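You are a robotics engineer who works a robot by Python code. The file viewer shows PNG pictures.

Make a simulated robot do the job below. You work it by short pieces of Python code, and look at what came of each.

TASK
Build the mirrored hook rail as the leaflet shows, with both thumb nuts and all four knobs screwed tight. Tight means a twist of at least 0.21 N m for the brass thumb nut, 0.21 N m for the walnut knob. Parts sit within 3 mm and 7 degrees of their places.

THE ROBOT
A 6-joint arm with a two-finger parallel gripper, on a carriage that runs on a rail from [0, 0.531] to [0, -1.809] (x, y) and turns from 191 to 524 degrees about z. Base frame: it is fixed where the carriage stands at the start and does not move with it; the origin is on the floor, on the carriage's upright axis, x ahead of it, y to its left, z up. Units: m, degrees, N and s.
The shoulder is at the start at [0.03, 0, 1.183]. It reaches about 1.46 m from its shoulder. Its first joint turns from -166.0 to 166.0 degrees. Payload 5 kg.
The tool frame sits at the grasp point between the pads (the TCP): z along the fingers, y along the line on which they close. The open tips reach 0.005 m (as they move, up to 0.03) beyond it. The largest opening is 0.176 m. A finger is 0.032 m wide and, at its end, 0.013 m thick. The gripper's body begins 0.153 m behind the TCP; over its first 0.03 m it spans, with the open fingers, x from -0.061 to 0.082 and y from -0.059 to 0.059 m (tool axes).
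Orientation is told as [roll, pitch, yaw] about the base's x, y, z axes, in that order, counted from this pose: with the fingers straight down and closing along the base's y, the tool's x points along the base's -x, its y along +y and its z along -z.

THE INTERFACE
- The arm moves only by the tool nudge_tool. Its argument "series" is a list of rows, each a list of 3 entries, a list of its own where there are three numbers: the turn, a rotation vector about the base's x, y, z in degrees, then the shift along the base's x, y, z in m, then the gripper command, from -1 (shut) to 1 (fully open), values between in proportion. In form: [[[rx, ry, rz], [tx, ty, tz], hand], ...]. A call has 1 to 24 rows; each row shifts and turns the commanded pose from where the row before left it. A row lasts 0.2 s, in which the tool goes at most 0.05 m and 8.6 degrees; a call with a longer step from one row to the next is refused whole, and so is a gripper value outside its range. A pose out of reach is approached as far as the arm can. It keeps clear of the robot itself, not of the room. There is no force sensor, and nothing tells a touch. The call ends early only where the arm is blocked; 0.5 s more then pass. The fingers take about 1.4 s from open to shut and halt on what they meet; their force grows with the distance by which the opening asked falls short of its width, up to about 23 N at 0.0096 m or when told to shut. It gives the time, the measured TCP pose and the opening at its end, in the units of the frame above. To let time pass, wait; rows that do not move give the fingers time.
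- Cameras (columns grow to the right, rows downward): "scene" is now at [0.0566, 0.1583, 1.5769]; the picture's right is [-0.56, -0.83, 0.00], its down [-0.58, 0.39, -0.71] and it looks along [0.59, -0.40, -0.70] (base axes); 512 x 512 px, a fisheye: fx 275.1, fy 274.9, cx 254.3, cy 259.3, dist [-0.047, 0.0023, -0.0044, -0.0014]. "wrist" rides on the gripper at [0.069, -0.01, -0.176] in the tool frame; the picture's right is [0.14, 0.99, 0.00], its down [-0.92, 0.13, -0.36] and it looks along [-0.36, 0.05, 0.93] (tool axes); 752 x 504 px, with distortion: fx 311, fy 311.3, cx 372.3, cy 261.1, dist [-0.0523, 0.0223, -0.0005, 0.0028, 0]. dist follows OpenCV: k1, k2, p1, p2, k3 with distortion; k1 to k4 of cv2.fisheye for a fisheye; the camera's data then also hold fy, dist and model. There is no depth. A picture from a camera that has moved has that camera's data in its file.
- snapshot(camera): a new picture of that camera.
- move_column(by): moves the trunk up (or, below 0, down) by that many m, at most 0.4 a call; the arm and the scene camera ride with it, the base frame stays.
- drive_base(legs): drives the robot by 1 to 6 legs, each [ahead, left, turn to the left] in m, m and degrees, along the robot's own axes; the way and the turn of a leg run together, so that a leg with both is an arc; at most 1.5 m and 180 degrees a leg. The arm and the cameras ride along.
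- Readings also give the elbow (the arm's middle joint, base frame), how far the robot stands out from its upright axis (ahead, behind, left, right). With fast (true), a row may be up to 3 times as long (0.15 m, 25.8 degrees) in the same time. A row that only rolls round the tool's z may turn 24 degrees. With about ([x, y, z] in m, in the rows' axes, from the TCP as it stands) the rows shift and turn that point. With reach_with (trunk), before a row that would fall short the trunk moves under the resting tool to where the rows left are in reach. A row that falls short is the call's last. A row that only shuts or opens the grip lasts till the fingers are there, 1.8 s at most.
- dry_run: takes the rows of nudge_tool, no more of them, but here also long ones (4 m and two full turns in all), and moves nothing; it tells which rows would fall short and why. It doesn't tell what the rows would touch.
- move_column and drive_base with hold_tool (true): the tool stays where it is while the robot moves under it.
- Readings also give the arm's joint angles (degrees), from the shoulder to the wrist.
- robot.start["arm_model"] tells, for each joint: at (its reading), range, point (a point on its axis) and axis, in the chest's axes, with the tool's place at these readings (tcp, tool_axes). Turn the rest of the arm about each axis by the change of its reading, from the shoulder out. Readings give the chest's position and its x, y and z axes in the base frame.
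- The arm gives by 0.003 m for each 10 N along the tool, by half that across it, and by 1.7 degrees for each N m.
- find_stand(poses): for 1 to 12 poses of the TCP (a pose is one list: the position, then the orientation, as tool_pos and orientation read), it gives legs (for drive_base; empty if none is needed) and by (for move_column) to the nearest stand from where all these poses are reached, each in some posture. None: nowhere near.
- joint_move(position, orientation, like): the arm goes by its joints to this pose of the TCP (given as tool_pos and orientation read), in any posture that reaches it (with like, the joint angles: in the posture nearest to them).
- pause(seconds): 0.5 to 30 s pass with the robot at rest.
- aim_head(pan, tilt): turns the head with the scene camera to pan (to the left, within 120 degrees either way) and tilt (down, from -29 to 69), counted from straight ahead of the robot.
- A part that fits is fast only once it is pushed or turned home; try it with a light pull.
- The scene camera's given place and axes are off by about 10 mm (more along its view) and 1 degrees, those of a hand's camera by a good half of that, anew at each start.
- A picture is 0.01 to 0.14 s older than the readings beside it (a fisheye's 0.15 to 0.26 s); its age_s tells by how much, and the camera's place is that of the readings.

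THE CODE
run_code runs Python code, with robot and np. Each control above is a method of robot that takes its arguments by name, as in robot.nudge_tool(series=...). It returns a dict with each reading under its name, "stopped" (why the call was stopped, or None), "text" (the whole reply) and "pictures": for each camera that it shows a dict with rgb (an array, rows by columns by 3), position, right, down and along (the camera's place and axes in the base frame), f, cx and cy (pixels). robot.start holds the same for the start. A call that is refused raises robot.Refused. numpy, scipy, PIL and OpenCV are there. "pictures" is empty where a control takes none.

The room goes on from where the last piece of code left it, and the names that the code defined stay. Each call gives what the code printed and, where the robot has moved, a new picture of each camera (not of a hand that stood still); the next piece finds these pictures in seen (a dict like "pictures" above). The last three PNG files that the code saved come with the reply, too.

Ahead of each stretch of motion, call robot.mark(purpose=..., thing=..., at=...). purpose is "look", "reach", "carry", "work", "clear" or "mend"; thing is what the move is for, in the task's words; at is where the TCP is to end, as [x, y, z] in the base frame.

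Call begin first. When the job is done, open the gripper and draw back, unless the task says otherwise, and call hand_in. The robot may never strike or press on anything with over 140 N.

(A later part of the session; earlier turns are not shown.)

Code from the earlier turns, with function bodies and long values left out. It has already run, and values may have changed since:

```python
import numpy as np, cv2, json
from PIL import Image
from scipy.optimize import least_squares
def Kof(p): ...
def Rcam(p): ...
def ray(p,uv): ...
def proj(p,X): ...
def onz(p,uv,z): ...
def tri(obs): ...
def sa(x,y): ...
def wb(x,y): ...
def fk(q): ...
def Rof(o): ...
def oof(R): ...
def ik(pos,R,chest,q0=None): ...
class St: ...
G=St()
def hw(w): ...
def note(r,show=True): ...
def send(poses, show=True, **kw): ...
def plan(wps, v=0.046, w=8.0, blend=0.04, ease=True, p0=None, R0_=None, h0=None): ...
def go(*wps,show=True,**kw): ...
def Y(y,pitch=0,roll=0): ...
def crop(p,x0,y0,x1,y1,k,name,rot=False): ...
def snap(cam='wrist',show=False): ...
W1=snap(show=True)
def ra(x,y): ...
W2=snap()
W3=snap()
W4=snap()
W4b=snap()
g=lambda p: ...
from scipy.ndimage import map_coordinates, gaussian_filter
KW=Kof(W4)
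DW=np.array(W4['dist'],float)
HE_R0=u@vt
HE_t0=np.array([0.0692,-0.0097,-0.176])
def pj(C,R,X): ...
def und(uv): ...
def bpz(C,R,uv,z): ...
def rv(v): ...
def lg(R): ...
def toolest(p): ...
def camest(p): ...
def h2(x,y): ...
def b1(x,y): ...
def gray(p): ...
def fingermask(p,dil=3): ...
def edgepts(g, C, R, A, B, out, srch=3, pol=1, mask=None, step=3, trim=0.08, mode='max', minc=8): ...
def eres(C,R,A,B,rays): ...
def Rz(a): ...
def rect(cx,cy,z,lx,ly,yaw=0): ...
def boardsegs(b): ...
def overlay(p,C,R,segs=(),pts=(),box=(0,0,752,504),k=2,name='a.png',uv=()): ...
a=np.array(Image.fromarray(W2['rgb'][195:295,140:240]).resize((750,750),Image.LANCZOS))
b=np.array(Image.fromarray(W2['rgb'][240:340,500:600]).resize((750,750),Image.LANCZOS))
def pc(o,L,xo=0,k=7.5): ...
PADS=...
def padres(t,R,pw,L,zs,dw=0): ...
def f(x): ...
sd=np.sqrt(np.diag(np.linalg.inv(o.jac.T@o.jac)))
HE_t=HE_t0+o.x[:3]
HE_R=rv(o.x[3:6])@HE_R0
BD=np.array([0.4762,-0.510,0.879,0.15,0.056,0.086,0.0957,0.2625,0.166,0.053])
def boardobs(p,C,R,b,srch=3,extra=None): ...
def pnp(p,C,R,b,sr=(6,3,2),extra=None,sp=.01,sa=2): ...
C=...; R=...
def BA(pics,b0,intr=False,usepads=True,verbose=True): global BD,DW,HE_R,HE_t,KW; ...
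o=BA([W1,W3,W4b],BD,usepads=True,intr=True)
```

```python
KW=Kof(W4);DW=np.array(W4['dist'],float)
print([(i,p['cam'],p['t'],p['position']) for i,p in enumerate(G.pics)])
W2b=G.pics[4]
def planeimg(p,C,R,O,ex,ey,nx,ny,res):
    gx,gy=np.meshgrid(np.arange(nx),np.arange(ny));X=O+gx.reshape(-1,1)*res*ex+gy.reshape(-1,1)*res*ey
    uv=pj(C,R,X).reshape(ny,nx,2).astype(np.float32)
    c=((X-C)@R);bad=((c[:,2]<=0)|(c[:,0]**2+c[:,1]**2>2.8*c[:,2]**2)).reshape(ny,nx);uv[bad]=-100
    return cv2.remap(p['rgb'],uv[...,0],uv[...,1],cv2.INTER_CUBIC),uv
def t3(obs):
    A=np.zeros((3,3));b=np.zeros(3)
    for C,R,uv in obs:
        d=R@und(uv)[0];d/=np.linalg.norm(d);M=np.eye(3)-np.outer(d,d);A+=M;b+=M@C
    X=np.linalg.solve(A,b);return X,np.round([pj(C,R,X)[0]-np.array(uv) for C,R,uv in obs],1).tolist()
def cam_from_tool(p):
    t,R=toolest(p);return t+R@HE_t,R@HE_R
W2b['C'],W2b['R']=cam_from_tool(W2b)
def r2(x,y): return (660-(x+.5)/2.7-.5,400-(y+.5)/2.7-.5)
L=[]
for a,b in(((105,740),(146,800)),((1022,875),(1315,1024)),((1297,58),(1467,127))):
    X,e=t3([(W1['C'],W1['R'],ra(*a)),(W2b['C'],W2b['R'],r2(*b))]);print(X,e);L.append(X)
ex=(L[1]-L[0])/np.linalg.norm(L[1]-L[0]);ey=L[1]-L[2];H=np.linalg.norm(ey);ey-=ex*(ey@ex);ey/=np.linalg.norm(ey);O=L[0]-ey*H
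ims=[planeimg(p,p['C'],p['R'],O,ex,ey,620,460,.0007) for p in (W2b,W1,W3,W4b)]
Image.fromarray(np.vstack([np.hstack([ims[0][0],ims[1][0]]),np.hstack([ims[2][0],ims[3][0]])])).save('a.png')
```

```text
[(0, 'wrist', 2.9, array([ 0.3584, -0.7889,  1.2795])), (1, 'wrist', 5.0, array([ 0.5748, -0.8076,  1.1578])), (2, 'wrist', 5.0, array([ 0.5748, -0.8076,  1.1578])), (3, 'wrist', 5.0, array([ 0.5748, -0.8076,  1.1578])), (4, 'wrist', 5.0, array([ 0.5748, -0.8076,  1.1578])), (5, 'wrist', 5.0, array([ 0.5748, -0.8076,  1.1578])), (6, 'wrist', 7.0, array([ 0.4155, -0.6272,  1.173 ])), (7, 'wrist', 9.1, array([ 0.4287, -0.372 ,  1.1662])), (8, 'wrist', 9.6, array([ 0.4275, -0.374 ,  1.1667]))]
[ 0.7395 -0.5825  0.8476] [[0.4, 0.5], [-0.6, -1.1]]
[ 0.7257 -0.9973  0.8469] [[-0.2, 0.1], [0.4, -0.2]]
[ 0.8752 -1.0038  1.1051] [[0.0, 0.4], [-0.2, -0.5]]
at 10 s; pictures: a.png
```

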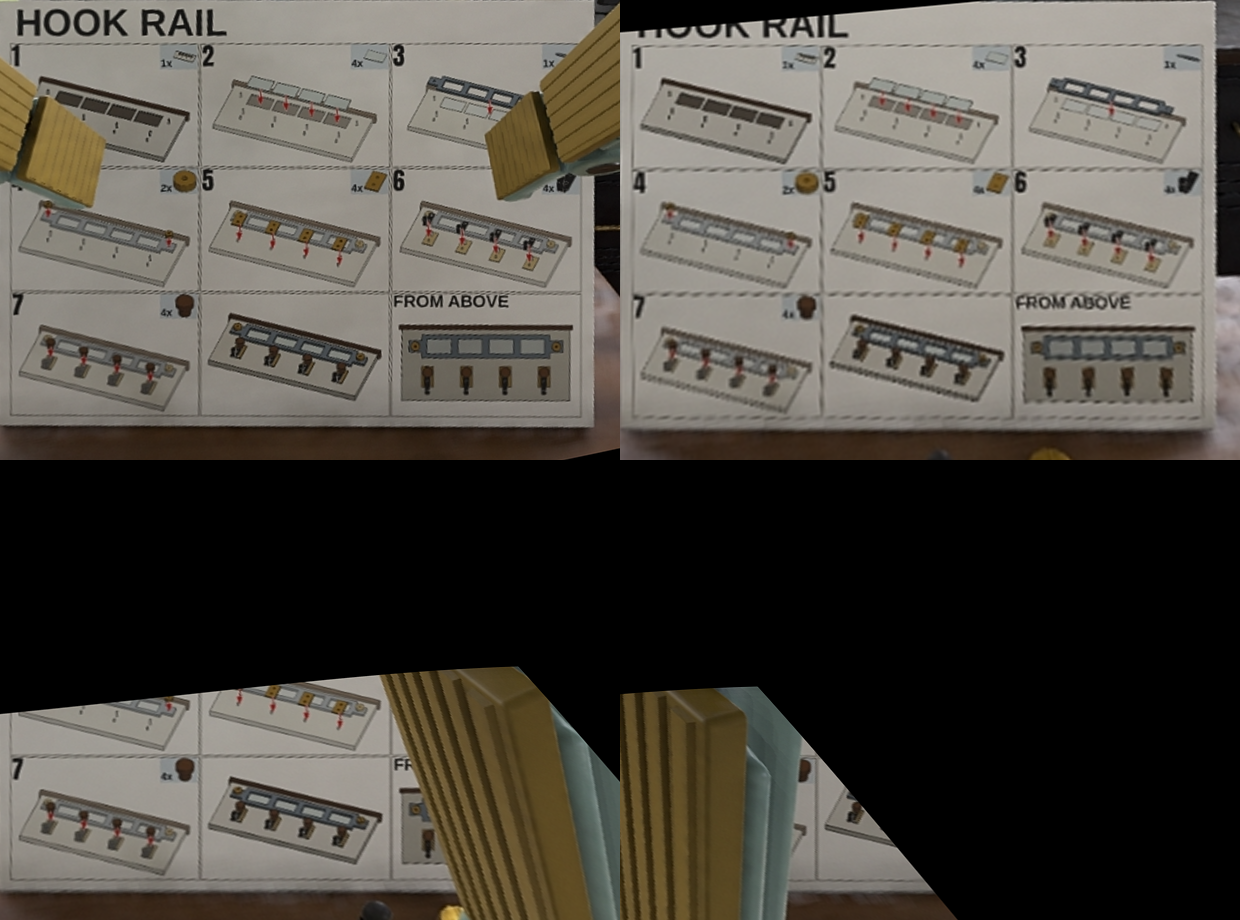

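```python
gs=[cv2.cvtColor(i[0],cv2.COLOR_RGB2GRAY).astype(np.float32) for i in ims]
ref=cv2.GaussianBlur(gs[0],(0,0),1.3)
msk=np.zeros(ref.shape,np.uint8);msk[25:410,25:575]=255;msk[40:235,0:135]=0;msk[30:225,460:]=0
cs=cv2.goodFeaturesToTrack(ref,60,0.03,30,mask=msk,blockSize=11).reshape(-1,2).astype(int)
def match(a,b,x,y,h=18,sr=8):
    if min(x,y)<h+sr or x>=a.shape[1]-h-sr or y>=a.shape[0]-h-sr: return None
    r=cv2.matchTemplate(b[y-h-sr:y+h+sr+1,x-h-sr:x+h+sr+1],a[y-h:y+h+1,x-h:x+h+1],cv2.TM_CCOEFF_NORMED)
    j,i=np.unravel_index(r.argmax(),r.shape)
    if r.max()<.85 or min(i,j)==0 or max(i,j)==2*sr: return None
    dx=.5*(r[j,i-1]-r[j,i+1])/(r[j,i-1]-2*r[j,i]+r[j,i+1]);dy=.5*(r[j-1,i]-r[j+1,i])/(r[j-1,i]-2*r[j,i]+r[j+1,i])
    return np.array([x+i-sr+dx,y+j-sr+dy])
PT=[]
for x,y in cs:
    ob=[(W2b,ims[0][1][y,x].astype(float))]
    for k,p in ((1,W1),(2,W3)):
        m=match(ref,cv2.GaussianBlur(gs[k],(0,0),.7),x,y)
        if m is not None: ob.append((p,np.array([map_coordinates(ims[k][1][...,c].astype(float),[[m[1]],[m[0]]],order=1)[0] for c in(0,1)])))
    if len(ob)>1: PT.append(ob)
print(len(PT),sum(len(o)==3 for o in PT))
def BA2(pics,PT,b0,padw=.6,intr=False,verbose=True,extra=None,nex=0):
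    global HE_t,HE_R,BD,KW,DW
    OB=[boardobs(p,p['C'],p['R'],b0,2,p.get('xm')) if not p.get('nob') else [] for p in pics]
    TE=[toolest(p) for p in pics];n=len(pics);K0=Kof(W4);D0=np.array(W4['dist'],float);ix={id(p):i for i,p in enumerate(pics)}
    npad=len(PADS);m=16+6*n
    pi=np.array([k for k,o in enumerate(PT) for _ in o]);ci=np.array([ix[id(p)] for o in PT for p,_ in o]);UV=np.array([u for o in PT for _,u in o])
    def unp(x):
        ht=HE_t0+x[:3];hR=rv(x[3:6])@HE_R0;b=b0+x[6:16]*np.array([1,1,1,57.3,1,1,1,1,1,1])
        T=[(TE[i][0]+x[16+6*i:19+6*i],rv(x[19+6*i:22+6*i])@TE[i][1]) for i in range(n)]
        return ht,hR,b,T
    rob=lambda e:np.sign(e)*np.sqrt(2*(np.sqrt(1+e*e)-1))
    def f(x):
        global KW,DW
        ht,hR,b,T=unp(x);S=boardsegs(b);r=[];y=x[m+3+npad:m+8+npad]
        if intr:
            KW=K0.copy();KW[0,0]*=1+y[0];KW[1,1]*=1+y[0];KW[0,2]+=y[1]*311;KW[1,2]+=y[2]*311;DW=D0.copy();DW[0]+=y[3];DW[1]+=y[4]
        Cs=np.array([t+R@ht for t,R in T]);Rs=np.array([R@hR for t,R in T])
        for C,Rc,O in zip(Cs,Rs,OB):
            if O: r.append(rob(np.concatenate([eres(C,Rc,S[i][0],S[i][1],und(uv) if intr else ry) for i,ry,uv in O])/.3)*.5)
        if len(PT):
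            d=np.einsum('nij,nj->ni',Rs[ci],und(UV));d/=np.linalg.norm(d,axis=1,keepdims=True)
            M=np.eye(3)-d[:,:,None]*d[:,None,:];A=np.zeros((len(PT),3,3));bb=np.zeros((len(PT),3));np.add.at(A,pi,M);np.add.at(bb,pi,np.einsum('nij,nj->ni',M,Cs[ci]))
            X=np.linalg.solve(A,bb[...,None])[...,0];v=X[pi]-Cs[ci]
            r.append(rob((np.einsum('nij,nj->ni',M,v)/np.linalg.norm(v,axis=1,keepdims=True)).ravel()*311/.3))
        d=x[16:m].reshape(n,6);r+=[(d[:,:3]/.001).ravel(),(d[:,3:]/np.radians(.12)).ravel(),x[:3]/.008,x[3:6]/np.radians(.6),y/np.array([.005,.005,.005,.01,.01])]
        pr=padres(ht,hR,.031+x[m],.043+x[m+1],x[m+3:m+3+npad],x[m+2])
        r+=[pr/padw,[(x[m+3]-.005)/.0005,x[m+2]/.003]]
        return np.concatenate(r)
    x0=np.zeros(m+3+npad+5);x0[m+3:m+3+npad]=.02
    o=least_squares(f,x0,x_scale=1e-3);x=o.x;f(x)
    sd=np.sqrt(np.diag(np.linalg.pinv(o.jac.T@o.jac)));ht,hR,b,T=unp(x)
    if verbose:
        print('cost',o.cost,len(o.fun),'he mm',x[:3]*1000,sd[:3]*1000,'deg',np.degrees(x[3:6]));print('b',b);print('pads',x[m:m+3+npad]*1000,'intr',x[-5:])
        for i,p in enumerate(pics): print(np.round(x[16+6*i:19+6*i]*1000,1),np.round(np.degrees(x[19+6*i:22+6*i]),2),'vs cmd',np.round((T[i][0]-p['cp'])*1000,1),np.round(np.degrees(lg(T[i][1]@p['cR'].T)),2))
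    for p,(t,R) in zip(pics,T): p['C'],p['R']=t+R@ht,R@hR
    HE_t,HE_R,BD=ht,hR,b
    return o
W2b['nob']=True
o=BA2([W1,W2b,W3,W4b],PT,BD,padw=1000)
o=BA2([W1,W2b,W3,W4b],PT,BD,padw=.6)
```

```text
56 19
cost 35.980669500140436 1156 he mm [-7.7222 -0.3175  7.4509] [2.1095 7.9614 2.6528] deg [0.2678 0.1403 0.1761]
b [ 0.6747 -0.5131  0.8728 -0.0107 -0.3258  0.0861  0.0959  0.2599  0.1822 -0.1381]
pads [ 0.9626  1.1003  0.0008  5.     18.3535 27.2448] intr [0. 0. 0. 0. 0.]
[-0.1  0.3 -0.5] [0.05 0.02 0.01] vs cmd [2.2 0.7 0.5] [0.24 0.67 0.06]
[ 0.1 -0.3  0.4] [-0.01  0.   -0.01] vs cmd [1.  2.  0.9] [0.24 0.54 0.09]
[ 0.4 -0.1  0.5] [-0.08 -0.02  0.01] vs cmd [-1.4  0.3 -1.2] [-0.5  -0.88 -0.22]
[-0.4  0.1 -0.4] [ 0.03  0.01 -0.01] vs cmd [-2.  -3.7  0.2] [ 0.02 -0.14  0.13]
cost 60.04405007915876 976 he mm [-11.4064   3.9662   6.9453] [0.4752 0.4392 1.1187] deg [0.4624 0.8961 0.2849]
b [ 0.675  -0.5105  0.8733 -0.0717 -0.3247 -0.465  -0.0882  0.2593  0.1833 -0.1387]
pads [ 0.36    0.2959  3.5959  4.9197 18.4957 26.519 ] intr [0. 0. 0. 0. 0.]
[0.3 0.8 0.9] [ 0.07 -0.06  0.01] vs cmd [2.7 1.3 1.9] [0.27 0.59 0.06]
[ 0.2 -0.5 -2. ] [-0.07  0.01  0.02] vs cmd [ 1.2  1.7 -1.5] [0.18 0.55 0.12]
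[-0.2  0.1  1.4] [-0.01 -0.09  0.01] vs cmd [-2.   0.5 -0.3] [-0.43 -0.95 -0.21]
[-0.3 -0.4 -0.3] [-0.    0.01 -0.04] vs cmd [-2.  -4.2  0.3] [-0.01 -0.15  0.09]
at 10 s; pictures: none, as the robot has not moved
```

```python
BD=np.array([0.4873,-0.5096,0.8701,-0.0502,0.0563,0.0862,0.0959,0.2601,0.168,0.0519])
def relock(ps):
    for p in ps:
        C,R=cam_from_tool(p);p['C'],p['R'],O,e=pnp(p,C,R,BD);print('pnp',np.round((p['C']-C)*1000,1),round(e,2),len(O))
relock([W1,W3,W4b])
o=BA2([W1,W2b,W3,W4b],PT,BD,padw=1000)
relock([W1,W3,W4b])
o=BA2([W1,W2b,W3,W4b],PT,BD,padw=.6)
def cb(x,y): return (500+(x+.5)/6-.5,220+(y+.5)/6-.5)
print(t3([(W3['C'],W3['R'],h2(1397,697)),(W4b['C'],W4b['R'],h2(979,687))]))
for z in (0.865,0.87,0.875):
    X=bpz(W4b['C'],W4b['R'],[cb(820,256),cb(1283,318),cb(1125,587),cb(692,533)],z);print(z,X.mean(0),np.linalg.norm(X-np.roll(X,1,0),axis=1))
    print(bpz(W4b['C'],W4b['R'],[cb(122,160),cb(600,222)],z),bpz(W3['C'],W3['R'],[h2(1488,562),h2(1437,645)],z))
```

```text
pnp [-1.1 -0.2 -3.1] 0.08 20
pnp [-0.9 -0.7 -2.6] 0.08 20
pnp [-0.9 -0.7 -3.5] 0.09 18
cost 47.337521538110636 1926 he mm [-8.1636 -0.197   8.2668] [2.0403 7.9615 2.458 ] deg [0.2844 0.082  0.1149]
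b [ 0.4858 -0.513   0.872   0.0702  0.0564  0.0861  0.0959  0.2599  0.1677  0.0519]
pads [ 0.7369  0.7054  0.0007  5.     18.1918 26.774 ] intr [0. 0. 0. 0. 0.]
[-0.4  0.4 -0.2] [ 0.02  0.02 -0.01] vs cmd [2.  0.8 0.8] [0.21 0.67 0.03]
[ 0.2 -0.2  0.3] [-0.   -0.01  0.  ] vs cmd [1.1 2.1 0.8] [0.24 0.53 0.1 ]
[ 0.5 -0.2  0.4] [-0.07 -0.05  0.02] vs cmd [-1.3  0.3 -1.3] [-0.49 -0.91 -0.2 ]
[-0.3 -0.  -0.5] [ 0.04  0.04 -0.01] vs cmd [-2.  -3.8  0.1] [ 0.04 -0.11  0.12]
pnp [-0.6  0.4 -0.3] 0.07 20
pnp [0.2 0.  0.4] 0.08 20
pnp [-0.  -0.1 -0.5] 0.08 18
cost 84.99746187096869 1926 he mm [-10.4277   3.5116   8.577 ] [0.4155 0.2674 1.0237] deg [0.3319 0.4091 0.2331]
b [ 0.4867 -0.5096  0.8722 -0.0384  0.0563  0.086   0.0958  0.2597  0.1677  0.0518]
pads [ 0.2431 -0.3119  2.7229  4.9136 18.21   25.9323] intr [0. 0. 0. 0. 0.]
[-0.3  0.6  0.2] [ 0.03 -0.07  0.  ] vs cmd [2.  1.1 1.2] [0.23 0.58 0.05]
[ 0.  -0.4 -0.9] [-0.04  0.    0.01] vs cmd [ 1.   1.8 -0.4] [0.21 0.54 0.11]
[ 0.3 -0.1  0.9] [-0.01 -0.19  0.03] vs cmd [-1.5  0.4 -0.8] [-0.43 -1.04 -0.19]
[-0.  -0.1 -0.2] [ 0.07 -0.07  0.  ] vs cmd [-1.7 -4.   0.4] [ 0.07 -0.23  0.13]
(array([ 0.6112, -0.2215,  0.8748]), [[1.9, 10.0], [-0.4, -10.6]])
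0.865 [ 0.5418 -0.0453  0.865 ] [0.0544 0.0848 0.0544 0.0846]
[[ 0.5147 -0.2131  0.865 ]
 [ 0.514  -0.1284  0.865 ]] [[ 0.515  -0.2171  0.865 ]
 [ 0.5673 -0.2145  0.865 ]]
0.87 [ 0.5401 -0.0509  0.87  ] [0.0535 0.0834 0.0535 0.0832]
[[ 0.5134 -0.2158  0.87  ]
 [ 0.5127 -0.1326  0.87  ]] [[ 0.5135 -0.2239  0.87  ]
 [ 0.565  -0.2213  0.87  ]]
0.875 [ 0.5383 -0.0564  0.875 ] [0.0525 0.0819 0.0526 0.0817]
[[ 0.5121 -0.2184  0.875 ]
 [ 0.5114 -0.1367  0.875 ]] [[ 0.512  -0.2307  0.875 ]
 [ 0.5626 -0.2282  0.875 ]]
at 10 s; pictures: none, as the robot has not moved
```

```python
def look(t=0.5,show=True):
    r=note(robot.pause(seconds=t),show);p=snap();p['C'],p['R']=cam_from_tool(p);return p
def toolof(p): 
    R=p['R']@HE_R.T;return p['C']-R@HE_t,R
def rep(p):
    t,R=toolof(p);print('tool',t,'ori',np.round(oof(R),2),'vs cmd',np.round((t-p['cp'])*1000,1),np.round(np.degrees(lg(R@p['cR'].T)),2))
def loc(p,**kw):
    C,R=cam_from_tool(p);p['C'],p['R'],O,e=pnp(p,C,R,BD,sp=.0015,sa=.15,**kw);print('pnp',np.round((p['C']-C)*1000,1),np.round(np.degrees(lg(p['R']@R.T)),2),round(e,2),len(O));rep(p);return O
r=go(([0.535,-0.20,0.965],None,hw(0.102)),([0.540,-0.173,0.935],None,hw(0.102)))
W5=look();O=loc(W5)
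overlay(W5,W5['C'],W5['R'],uv=np.vstack([o[2] for o in O]))
```

```text
t 11.2 pos [0.5403, -0.1743, 0.9361] ori [-0.3, 0.0, -0.1] grip 0.1022 | err mm [ 0.3 -1.3  1.1] deg [-0.3  0.  -0.1] q [18.6, 31.4, 0.0, 134.1, -1.1, 14.3, -17.5] stopped None wi 8
t 11.7 pos [0.5397, -0.1732, 0.9366] ori [0.1, -0.2, -0.1] grip 0.1022 | err mm [-0.3 -0.2  1.6] deg [ 0.1 -0.2 -0.1] q [18.9, 31.5, 0.0, 134.1, 0.6, 14.2, -19.4] stopped None wi 8
pnp [-0.2 -2.2  1.7] [ 0.36 -0.24  0.07] 0.13 8
tool [ 0.5398 -0.1738  0.9382] ori [ 0.46 -0.42 -0.03] vs cmd [-0.2 -0.8  3.2] [ 0.46 -0.43 -0.03]
at 12 s; pictures: scene, wrist, a.png
```

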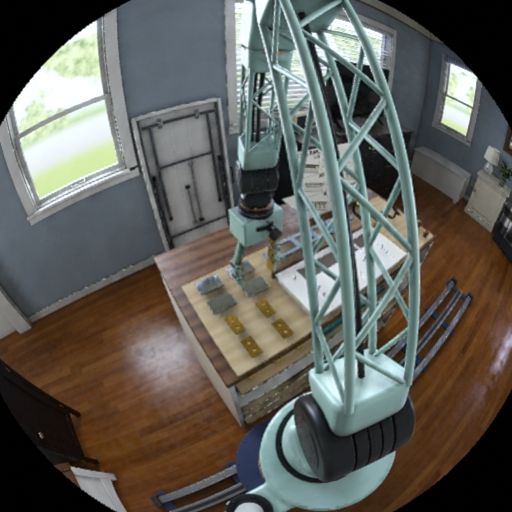

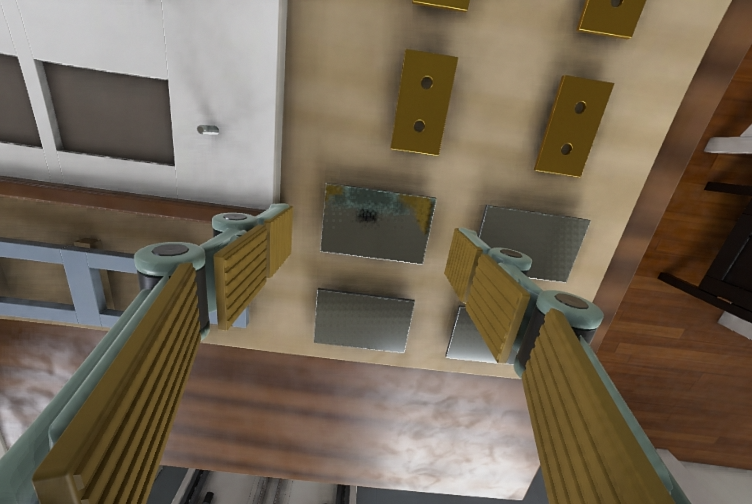

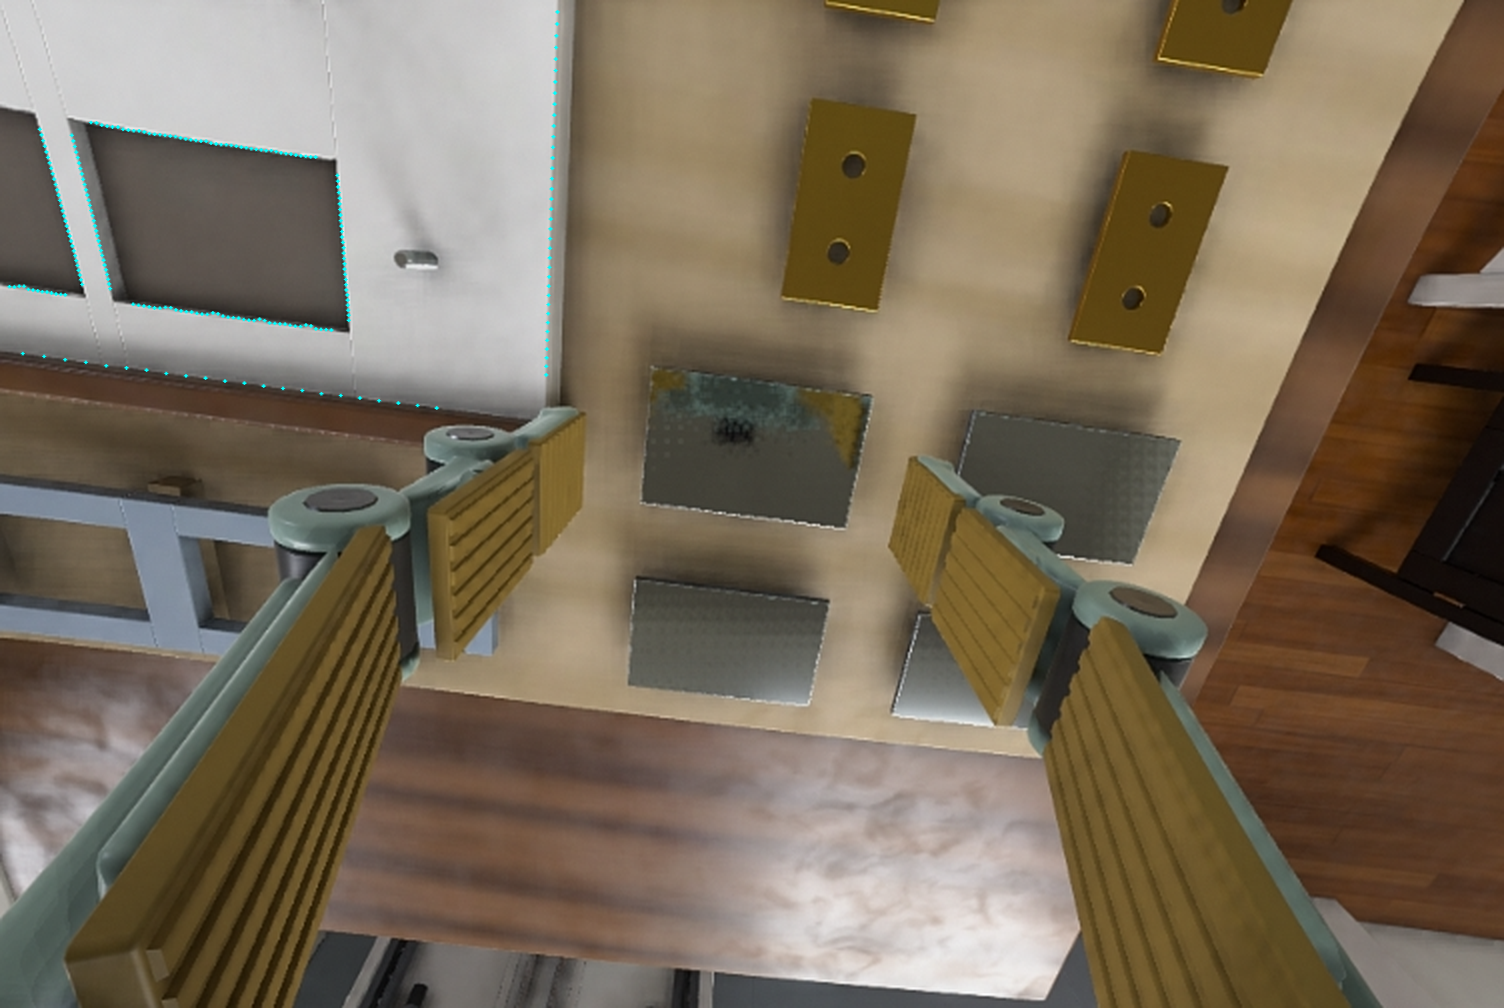

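```python
crop(W5,305,170,450,275,10,'a.png')
def circfit(p,uv0,r0,pol=1,ell=True,n=32,ch=None):
    # centre of a small dark disc / blob by radial edges
    g=gray(p) if ch is None else ch;c=np.array(uv0,float)
    for it in range(3):
        P=[]
        for a in np.linspace(0,2*np.pi,n,endpoint=False):
            d=np.array([np.cos(a),np.sin(a)]);ss=np.arange(r0*.45,r0*1.55,.2);pr=map_coordinates(g,(c+ss[:,None]*d)[:,::-1].T,order=1,mode='nearest')
            gr=np.gradient(gaussian_filter(pr,2))*pol;P.append(c+d*ss[np.argmax(gr)])
        P=np.array(P,np.float32);e=cv2.fitEllipse(P);c=np.array(e[0])
    return c,e
for nm,a,b in (('p1 near',(853,164),(1221,354)),('p1 far',(839,251),(1199,412)),('p2 near',(1161,213),(1443,386)),('p2 far',(1133,297),(1411,445)),('p2 corner',(1161,354),(1426,485)),('p2 c',(1228,167),(1500,353)),('p1 c',(915,114),(1272,321)),('p1 c2',(877,312),(1217,454)),('m3 c',(651,366),(1043,493)),('m3 c2',(872,394),(1201,514)),('m4',(1180,439),(1429,545)),('m4b',(1133,564),(1376,635)),('m4c',(974,410),(1274,525))):
    print(nm,*t3([(W5['C'],W5['R'],h2(*a)),(W4b['C'],W4b['R'],np.array(h2(*b))-[.95,.12])]))
crop(W4b,560,140,752,260,8,'b.png')
```

```text
p1 near [ 0.4371 -0.1494  0.8636] [[-0.2, 0.5], [0.3, -0.3]]
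p1 far [ 0.4648 -0.1488  0.8631] [[0.0, -0.1], [-0.0, 0.0]]
p2 near [ 0.4364 -0.0367  0.8616] [[-0.6, 0.7], [0.6, -0.4]]
p2 far [ 0.4653 -0.0372  0.8623] [[-0.5, 0.6], [0.5, -0.4]]
p2 corner [ 0.4837 -0.019   0.8623] [[-0.4, 0.6], [0.5, -0.4]]
p2 c [ 0.4188 -0.0176  0.8598] [[-0.9, 0.9], [0.9, -0.6]]
p1 c [ 0.4195 -0.1316  0.8633] [[-0.4, 0.8], [0.5, -0.5]]
p1 c2 [ 0.4836 -0.1307  0.8619] [[0.0, -0.1], [-0.0, 0.1]]
m3 c [ 0.5145 -0.2123  0.8643] [[-0.1, 0.3], [0.1, -0.2]]
m3 c2 [ 0.5142 -0.1266  0.8625] [[-0.2, 0.6], [0.2, -0.4]]
m4 [0.515  0.0031 0.8598] [[-0.4, 0.5], [0.4, -0.4]]
m4b [0.5717 0.0052 0.8583] [[0.0, -0.0], [-0.0, 0.0]]
m4c [ 0.515  -0.085   0.8615] [[-0.3, 0.6], [0.3, -0.4]]
at 12 s; pictures: a.png, b.png
```

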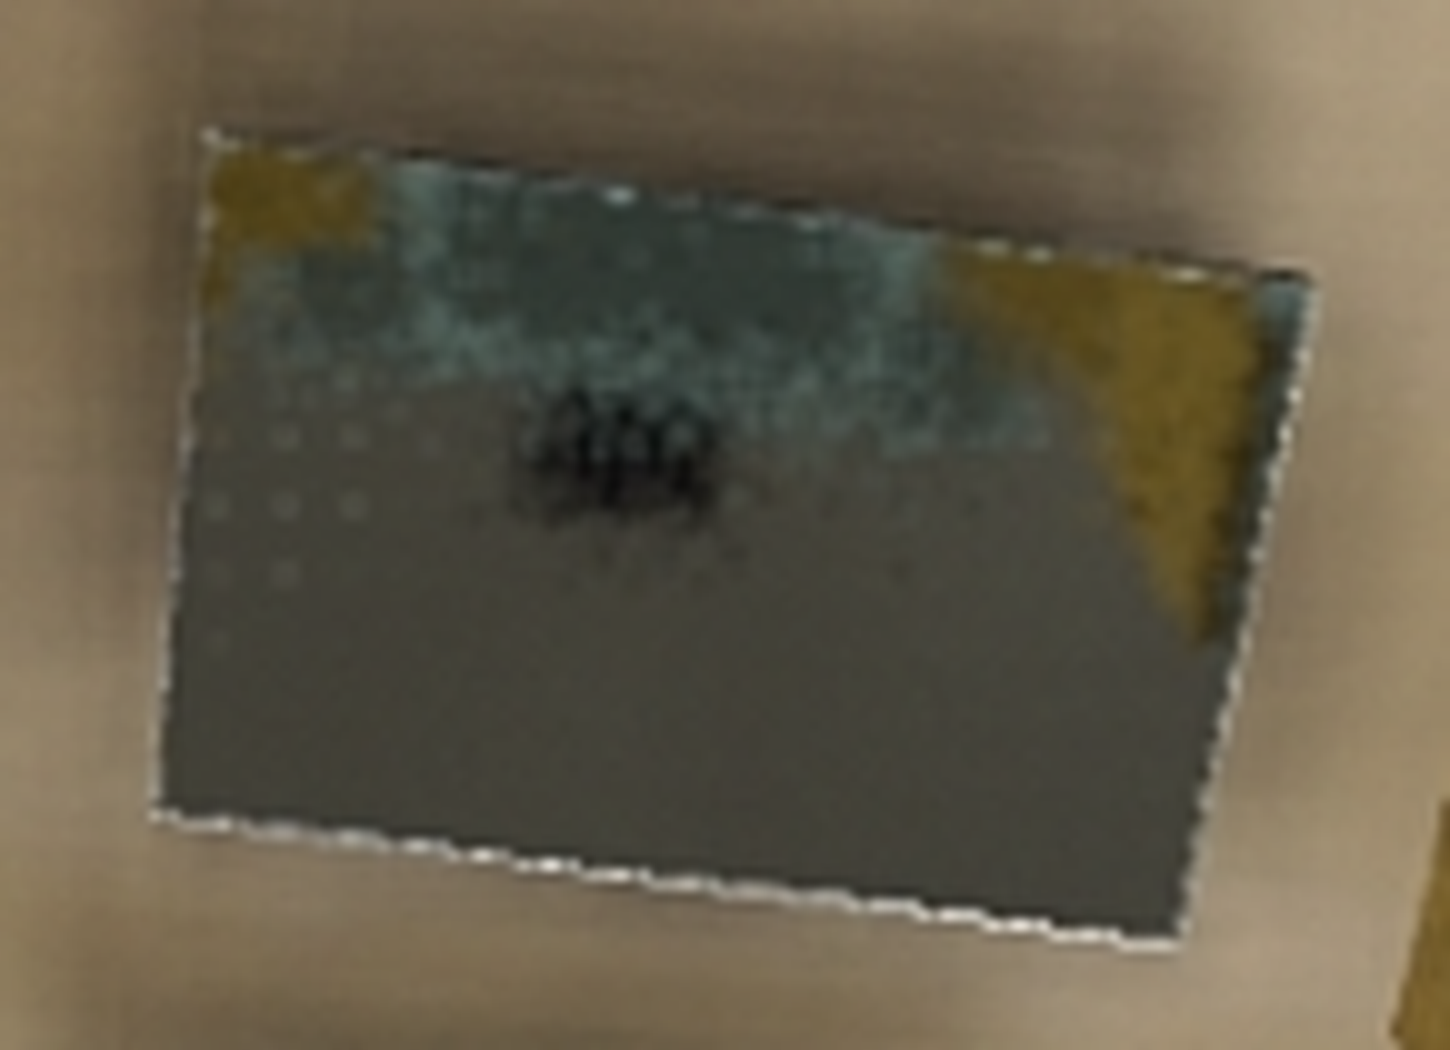

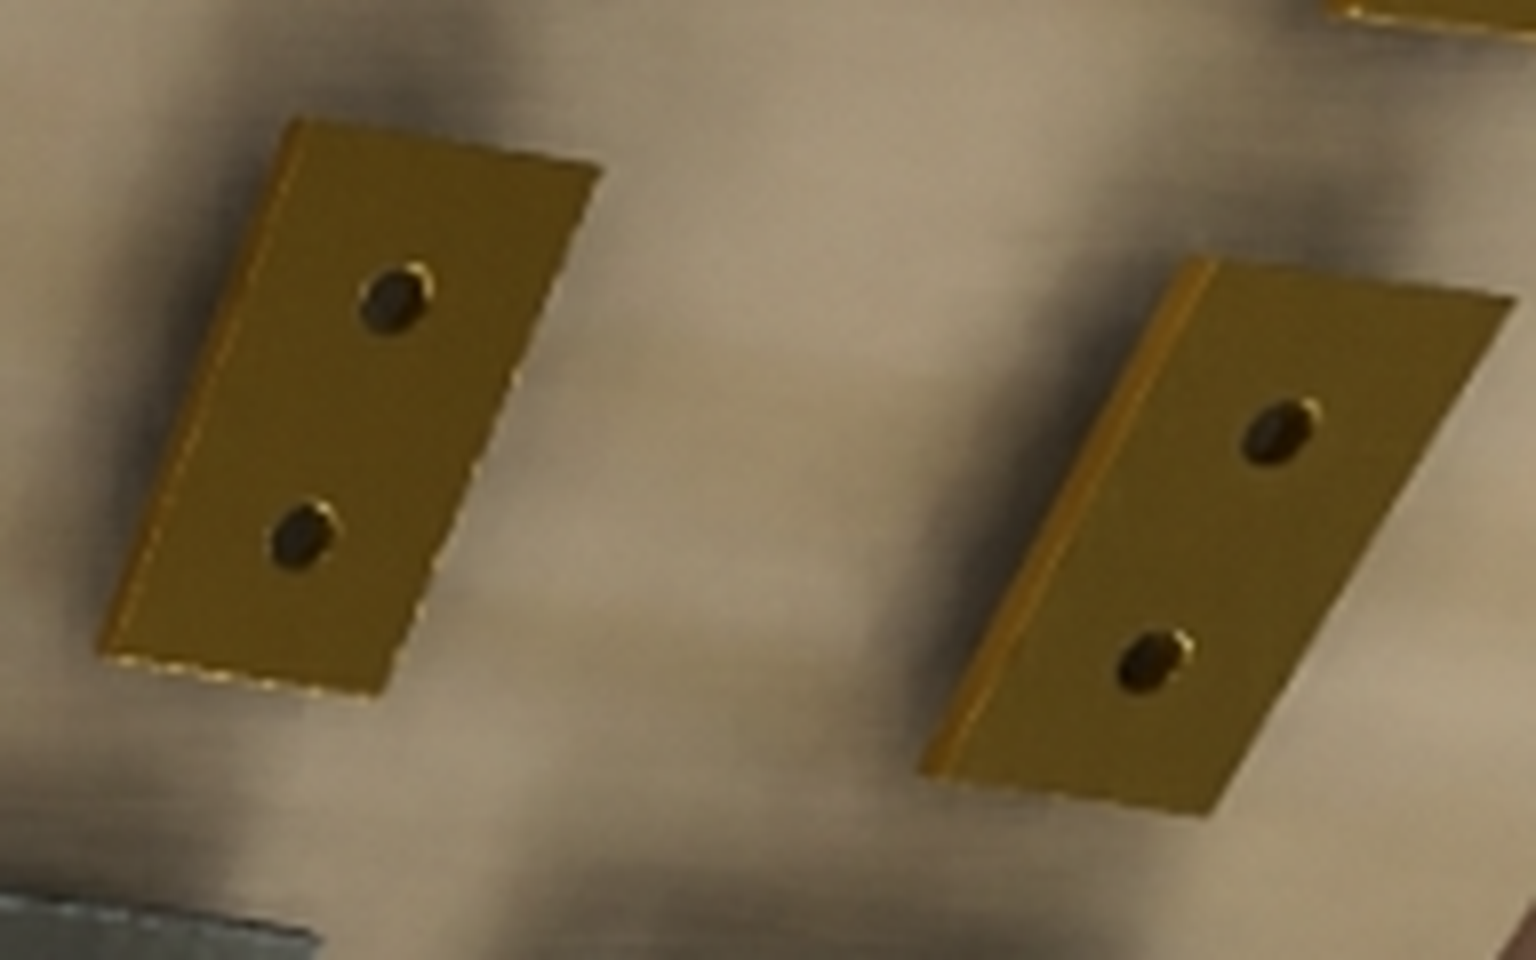

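```python
crop(W5,380,40,630,190,6,'a.png');crop(W5,300,195,600,375,5,'b.png');crop(W5,0,30,300,230,5,'c.png')
```

```text
at 12 s; pictures: a.png, b.png, c.png
```

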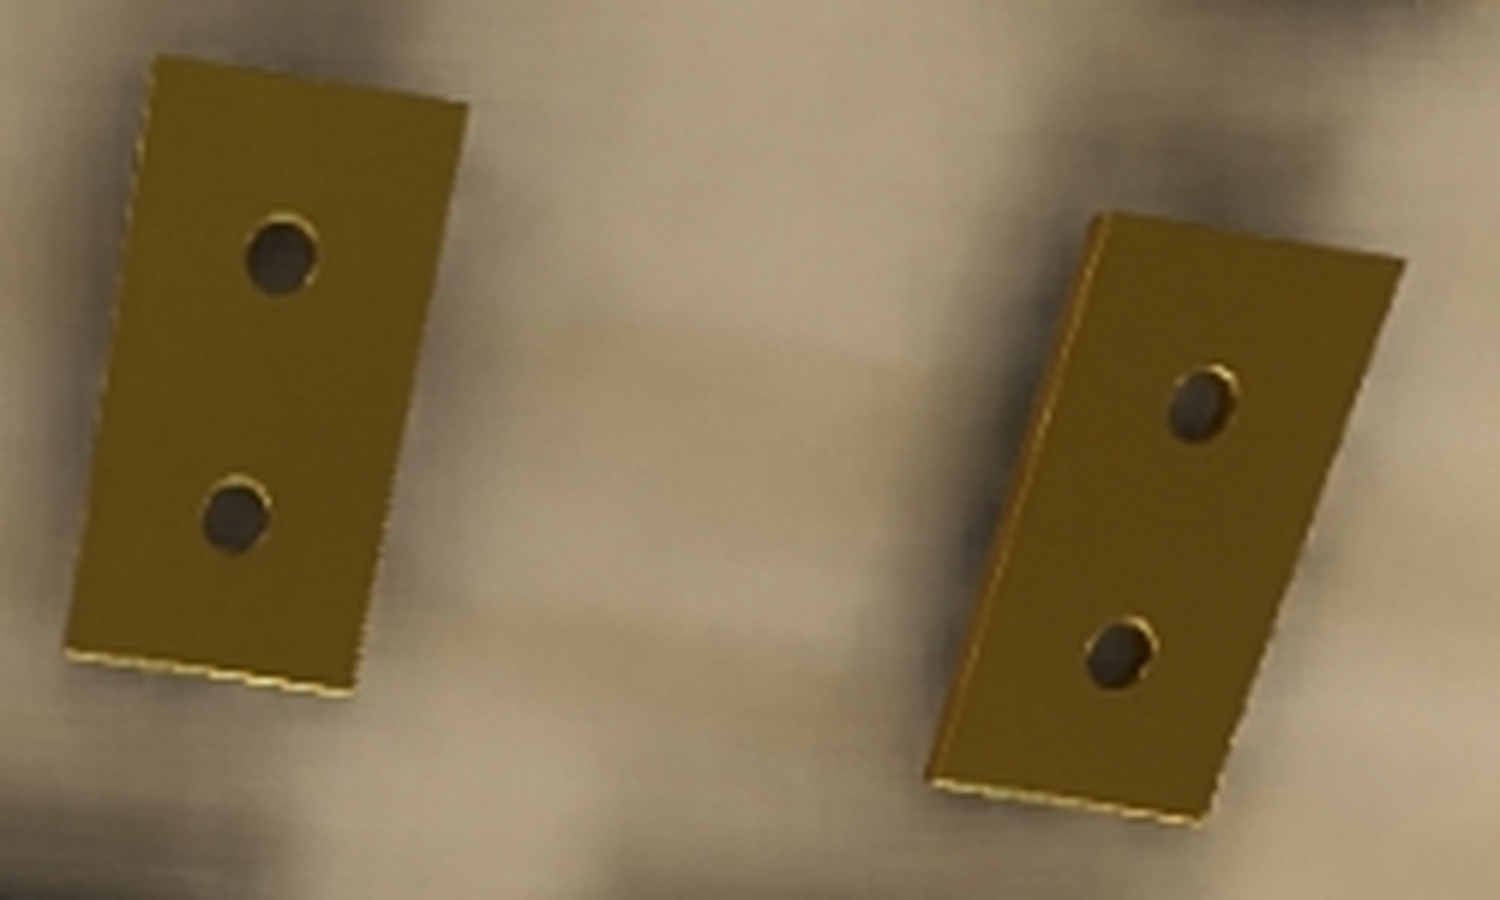

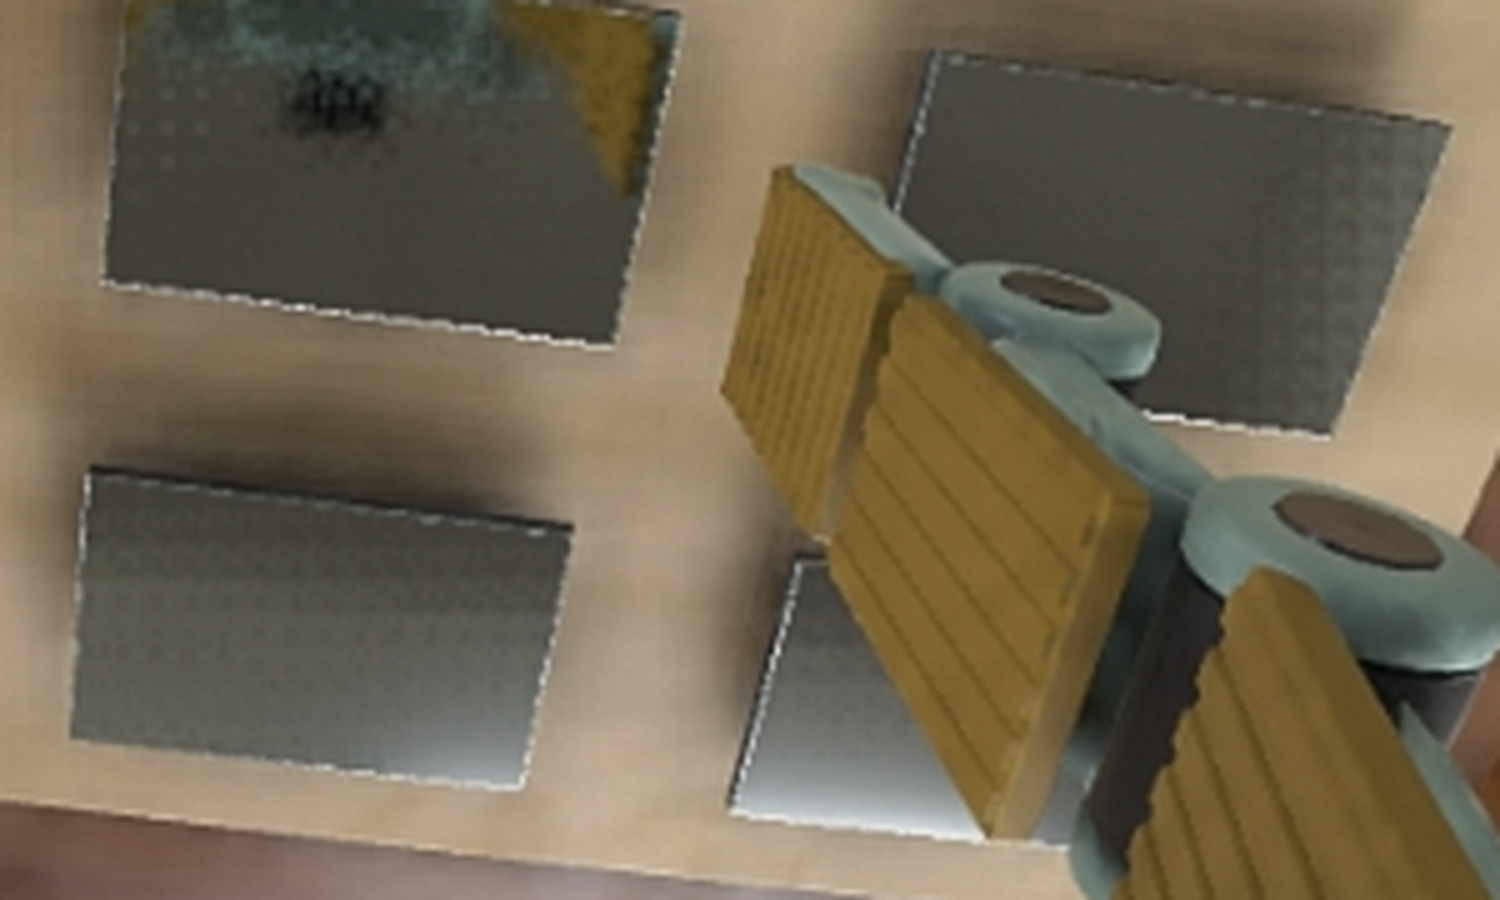

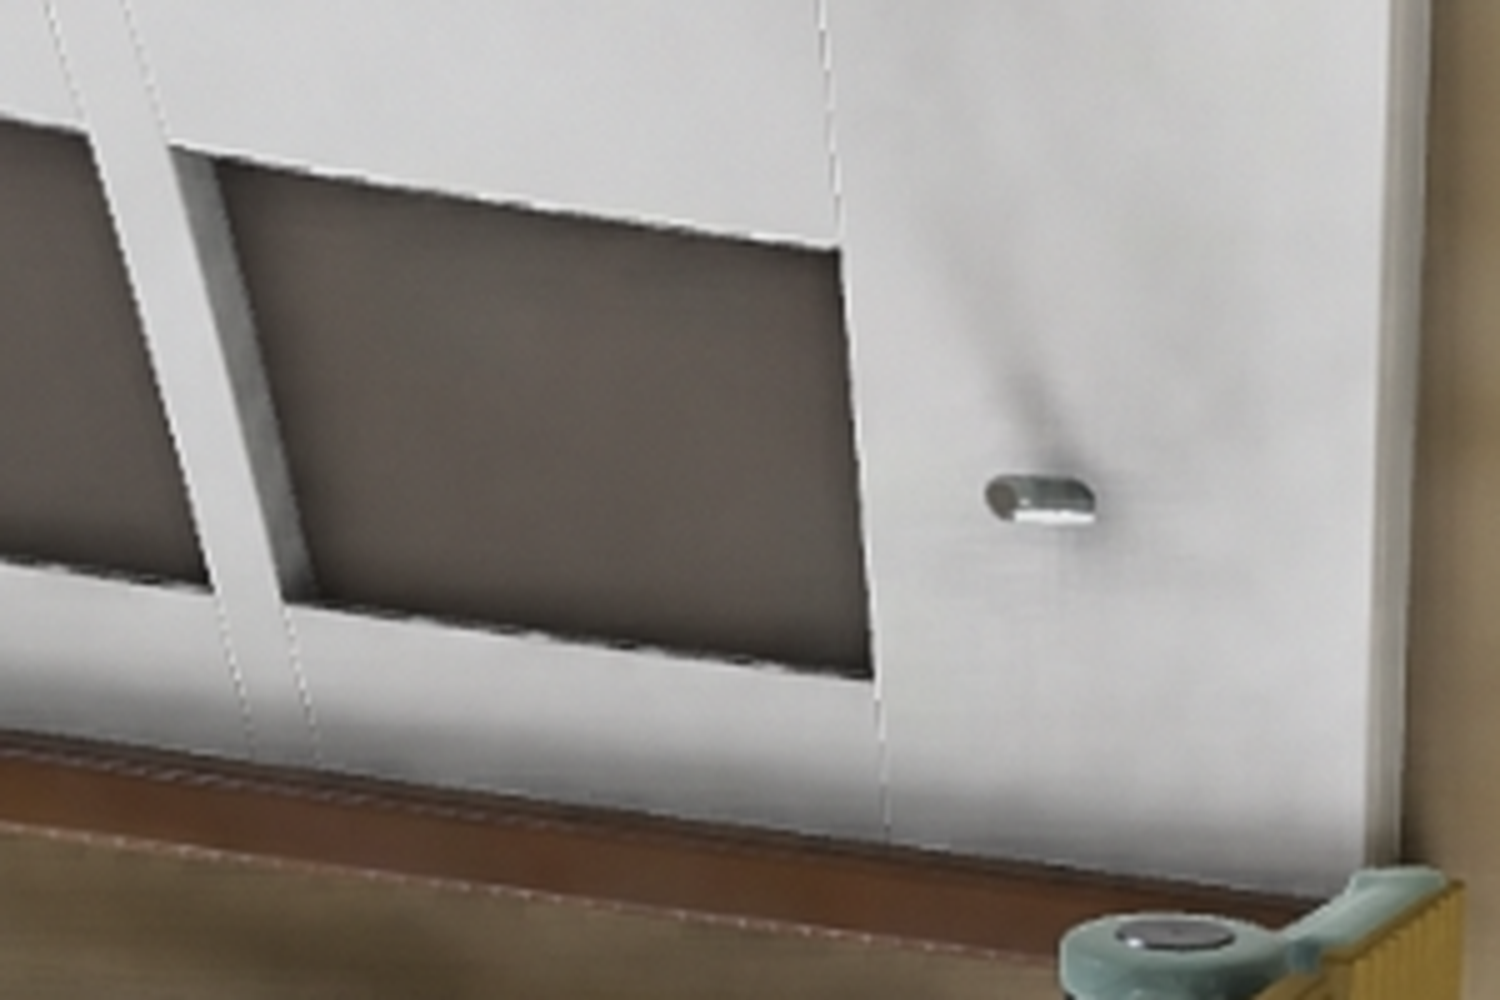

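```python
def cz(o,k): return lambda x,y:np.array((o[0]+(x+.5)/k-.5,o[1]+(y+.5)/k-.5))
a4=cz((560,140),8);m4=cz((500,220),6);a5=cz((380,40),6);b5=cz((300,195),5);m5=cz((305,170),10)
PL=[[(W4b,a4(*a)),(W5,a5(*b))] for a,b in(((605,168),(470,103)),((380,700),(355,700)),((398,299),(282,254)),((305,537),(237,514)),((1519,299),(1407,260)),((1210,818),(1205,828)),((1283,432),(1204,403)),((1156,660),(1123,652)))]
PM=[[(W4b,m4(*a)),(W5,b)] for a,b in(((122,158),m5(207,133)),((601,221),m5(1318,281)),((820,255),b5(936,54)),((1283,318),b5(1451,126)),((1125,588),b5(1332,438)))]
src=open('/dev/null').read()
def BA3(pics,PT,groups,b0,padw=.6,intr=False,verbose=True):
    global HE_t,HE_R,BD,KW,DW
    OB=[boardobs(p,p['C'],p['R'],b0,2,p.get('xm')) if not p.get('nob') else [] for p in pics]
    TE=[toolest(p) for p in pics];n=len(pics);K0=Kof(W4);D0=np.array(W4['dist'],float);ix={id(p):i for i,p in enumerate(pics)}
    npad=len(PADS);m=16+6*n;gi=[];PT=list(PT)
    for gpt in groups: gi.append(np.arange(len(PT),len(PT)+len(gpt)));PT+=gpt
    pi=np.array([k for k,o in enumerate(PT) for _ in o]);ci=np.array([ix[id(p)] for o in PT for p,_ in o]);UV=np.array([u for o in PT for _,u in o]);out={}
    def unp(x):
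        ht=HE_t0+x[:3];hR=rv(x[3:6])@HE_R0;b=b0+x[6:16]*np.array([1,1,1,57.3,1,1,1,1,1,1])
        T=[(TE[i][0]+x[16+6*i:19+6*i],rv(x[19+6*i:22+6*i])@TE[i][1]) for i in range(n)]
        return ht,hR,b,T
    rob=lambda e:np.sign(e)*np.sqrt(2*(np.sqrt(1+e*e)-1))
    def f(x):
        global KW,DW
        ht,hR,b,T=unp(x);S=boardsegs(b);r=[];y=x[m+3+npad:m+8+npad];bias=x[-1]*311
        if intr:
            KW=K0.copy();KW[0,0]*=1+y[0];KW[1,1]*=1+y[0];KW[0,2]+=y[1]*311;KW[1,2]+=y[2]*311;DW=D0.copy();DW[0]+=y[3];DW[1]+=y[4]
        Cs=np.array([t+R@ht for t,R in T]);Rs=np.array([R@hR for t,R in T])
        for C,Rc,O in zip(Cs,Rs,OB):
            if O: r.append(rob(np.concatenate([eres(C,Rc,S[i][0],S[i][1],und(uv) if intr else ry) for i,ry,uv in O])/.3)*.5)
        d=np.einsum('nij,nj->ni',Rs[ci],und(UV));d/=np.linalg.norm(d,axis=1,keepdims=True)
        M=np.eye(3)-d[:,:,None]*d[:,None,:];A=np.zeros((len(PT),3,3));bb=np.zeros((len(PT),3));np.add.at(A,pi,M);np.add.at(bb,pi,np.einsum('nij,nj->ni',M,Cs[ci]))
        X=np.linalg.solve(A,bb[...,None])[...,0];v=X[pi]-Cs[ci];out['X']=[X[g] for g in gi]
        r.append(rob((np.einsum('nij,nj->ni',M,v)/np.linalg.norm(v,axis=1,keepdims=True)).ravel()*311/.25))
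        for g in gi: r.append((X[g,2]-X[g,2].mean())/.0005)
        d=x[16:m].reshape(n,6);r+=[(d[:,:3]/.001).ravel(),(d[:,3:]/np.radians(.12)).ravel(),x[:3]/.008,x[3:6]/np.radians(.6),y/np.array([.005,.005,.005,.01,.01]),x[6:16]/.02,[x[-1]/.001]]
        pr=padres(ht,hR,.031+x[m],.043+x[m+1],x[m+3:m+3+npad],x[m+2])
        r+=[pr/padw,[(x[m+3]-.005)/.0005,x[m+2]/.003]]
        return np.concatenate(r)
    x0=np.zeros(m+3+npad+6);x0[m+3:m+3+npad]=.02
    o=least_squares(f,x0,x_scale=1e-3);x=o.x;f(x)
    sd=np.sqrt(np.diag(np.linalg.pinv(o.jac.T@o.jac)));ht,hR,b,T=unp(x)
    if verbose:
        print('cost',o.cost,len(o.fun),'he mm',x[:3]*1000,sd[:3]*1000,'deg',np.degrees(x[3:6]));print('b',b);print('pads',x[m:m+3+npad]*1000,'intr',x[-6:-1],sd[-6:-1])
        for i,p in enumerate(pics): print(np.round(x[16+6*i:19+6*i]*1000,1),np.round(np.degrees(x[19+6*i:22+6*i]),2),'vs cmd',np.round((T[i][0]-p['cp'])*1000,1),np.round(np.degrees(lg(T[i][1]@p['cR'].T)),2))
        for X in out['X']: print('z',X[:,2])
    for p,(t,R) in zip(pics,T): p['C'],p['R']=t+R@ht,R@hR
    HE_t,HE_R,BD=ht,hR,b
    return out['X']
for intr in (True,False):
    KW=Kof(W4);DW=np.array(W4['dist'],float)
    relock([W1,W3,W4b,W5])
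    X=BA3([W1,W2b,W3,W4b,W5],PT,[PL,PM],BD,padw=1.,intr=intr)
    zm=X[1][:,2].mean();Q=bpz(W5['C'],W5['R'],[m5(207,133),m5(1318,281),m5(1185,952),m5(151,822)],zm);print(Q.mean(0),np.linalg.norm(Q-np.roll(Q,1,0),axis=1),Q)
```

```text
pnp [-1.1  0.6 -0. ] 0.08 20
pnp [-0.7 -0.1  0.6] 0.07 20
pnp [-0.7 -0.4 -0.3] 0.08 18
pnp [-0.6 -2.3  1.8] 0.12 8
cost 93.77806991343402 2281 he mm [-10.1509   3.172    8.8848] [0.6795 0.3707 1.3916] deg [0.2699 0.1785 0.1688]
b [ 0.4867 -0.5093  0.8713  0.0367  0.0563  0.0863  0.096   0.2601  0.1678  0.0519]
pads [ 0.2669 -0.3753  2.7639  4.9212 18.1936 25.902 ] intr [-0.0012 -0.0006  0.0018  0.0002 -0.0004] [0.0028 0.0015 0.0024 0.001  0.0005]
[-0.4  0.4 -0. ] [-0.03 -0.01 -0.02] vs cmd [2.  0.9 1. ] [0.16 0.64 0.03]
[-0.  -0.4 -0.5] [-0.04  0.01  0.01] vs cmd [0.9 1.8 0.1] [0.2  0.55 0.11]
[0.4 0.  0.5] [-0.09 -0.08  0.03] vs cmd [-1.5  0.5 -1.2] [-0.51 -0.94 -0.2 ]
[-0.3  0.3 -0.4] [0.05 0.04 0.02] vs cmd [-2.  -3.5  0.2] [ 0.05 -0.12  0.16]
[ 0.4 -0.3  0.3] [ 0.09 -0.09  0.02] vs cmd [-0.4 -0.   1.5] [ 0.2  -0.27 -0.08]
z [0.8634 0.8616 0.8632 0.8635 0.8629 0.8617 0.8633 0.863 ]
z [0.8634 0.8628 0.8633 0.8639 0.8641]
[ 0.5418 -0.1687  0.8635] [0.0558 0.0857 0.056  0.0862] [[ 0.514  -0.2117  0.8635]
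 [ 0.5138 -0.126   0.8635]
 [ 0.5698 -0.1255  0.8635]
 [ 0.5699 -0.2117  0.8635]]
pnp [-1.1  0.2 -0.5] 0.07 20
pnp [-1.   0.3  0.5] 0.09 20
pnp [-0.4  0.5 -0.3] 0.09 18
pnp [-0.6 -0.9  1.3] 0.09 8
cost 95.83277896127039 2281 he mm [-9.8223  3.2417  8.8065] [0.5315 0.2692 1.269 ] deg [0.2747 0.1973 0.1683]
b [ 0.4869 -0.5094  0.8714  0.0347  0.0563  0.0863  0.096   0.2601  0.1679  0.0519]
pads [ 0.2912 -0.4231  2.78    4.9227 18.1939 25.8927] intr [0. 0. 0. 0. 0.] [0.005 0.005 0.005 0.01  0.01 ]
[-0.6  0.4 -0.1] [ 0. -0.  0.] vs cmd [1.8 0.8 0.9] [0.2  0.65 0.05]
[ 0.1 -0.3 -0.7] [-0.03  0.    0.01] vs cmd [ 1.1  1.9 -0.2] [0.21 0.54 0.11]
[ 0.3 -0.   0.7] [-0.07 -0.09  0.04] vs cmd [-1.5  0.5 -1. ] [-0.49 -0.94 -0.19]
[-0.3  0.4 -0.3] [0.03 0.03 0.02] vs cmd [-2.  -3.5  0.3] [ 0.03 -0.13  0.15]
[ 0.5 -0.4  0.3] [ 0.05 -0.09  0.01] vs cmd [-0.2 -0.1  1.5] [ 0.15 -0.27 -0.09]
z [0.8635 0.8617 0.8633 0.8636 0.8629 0.8617 0.8633 0.863 ]
z [0.8635 0.8629 0.8634 0.864  0.8642]
[ 0.5421 -0.1689  0.8636] [0.0558 0.0856 0.056  0.0861] [[ 0.5142 -0.2118  0.8636]
 [ 0.514  -0.1262  0.8636]
 [ 0.57   -0.1257  0.8636]
 [ 0.5701 -0.2119  0.8636]]
at 12 s; pictures: none, as the robot has not moved
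```

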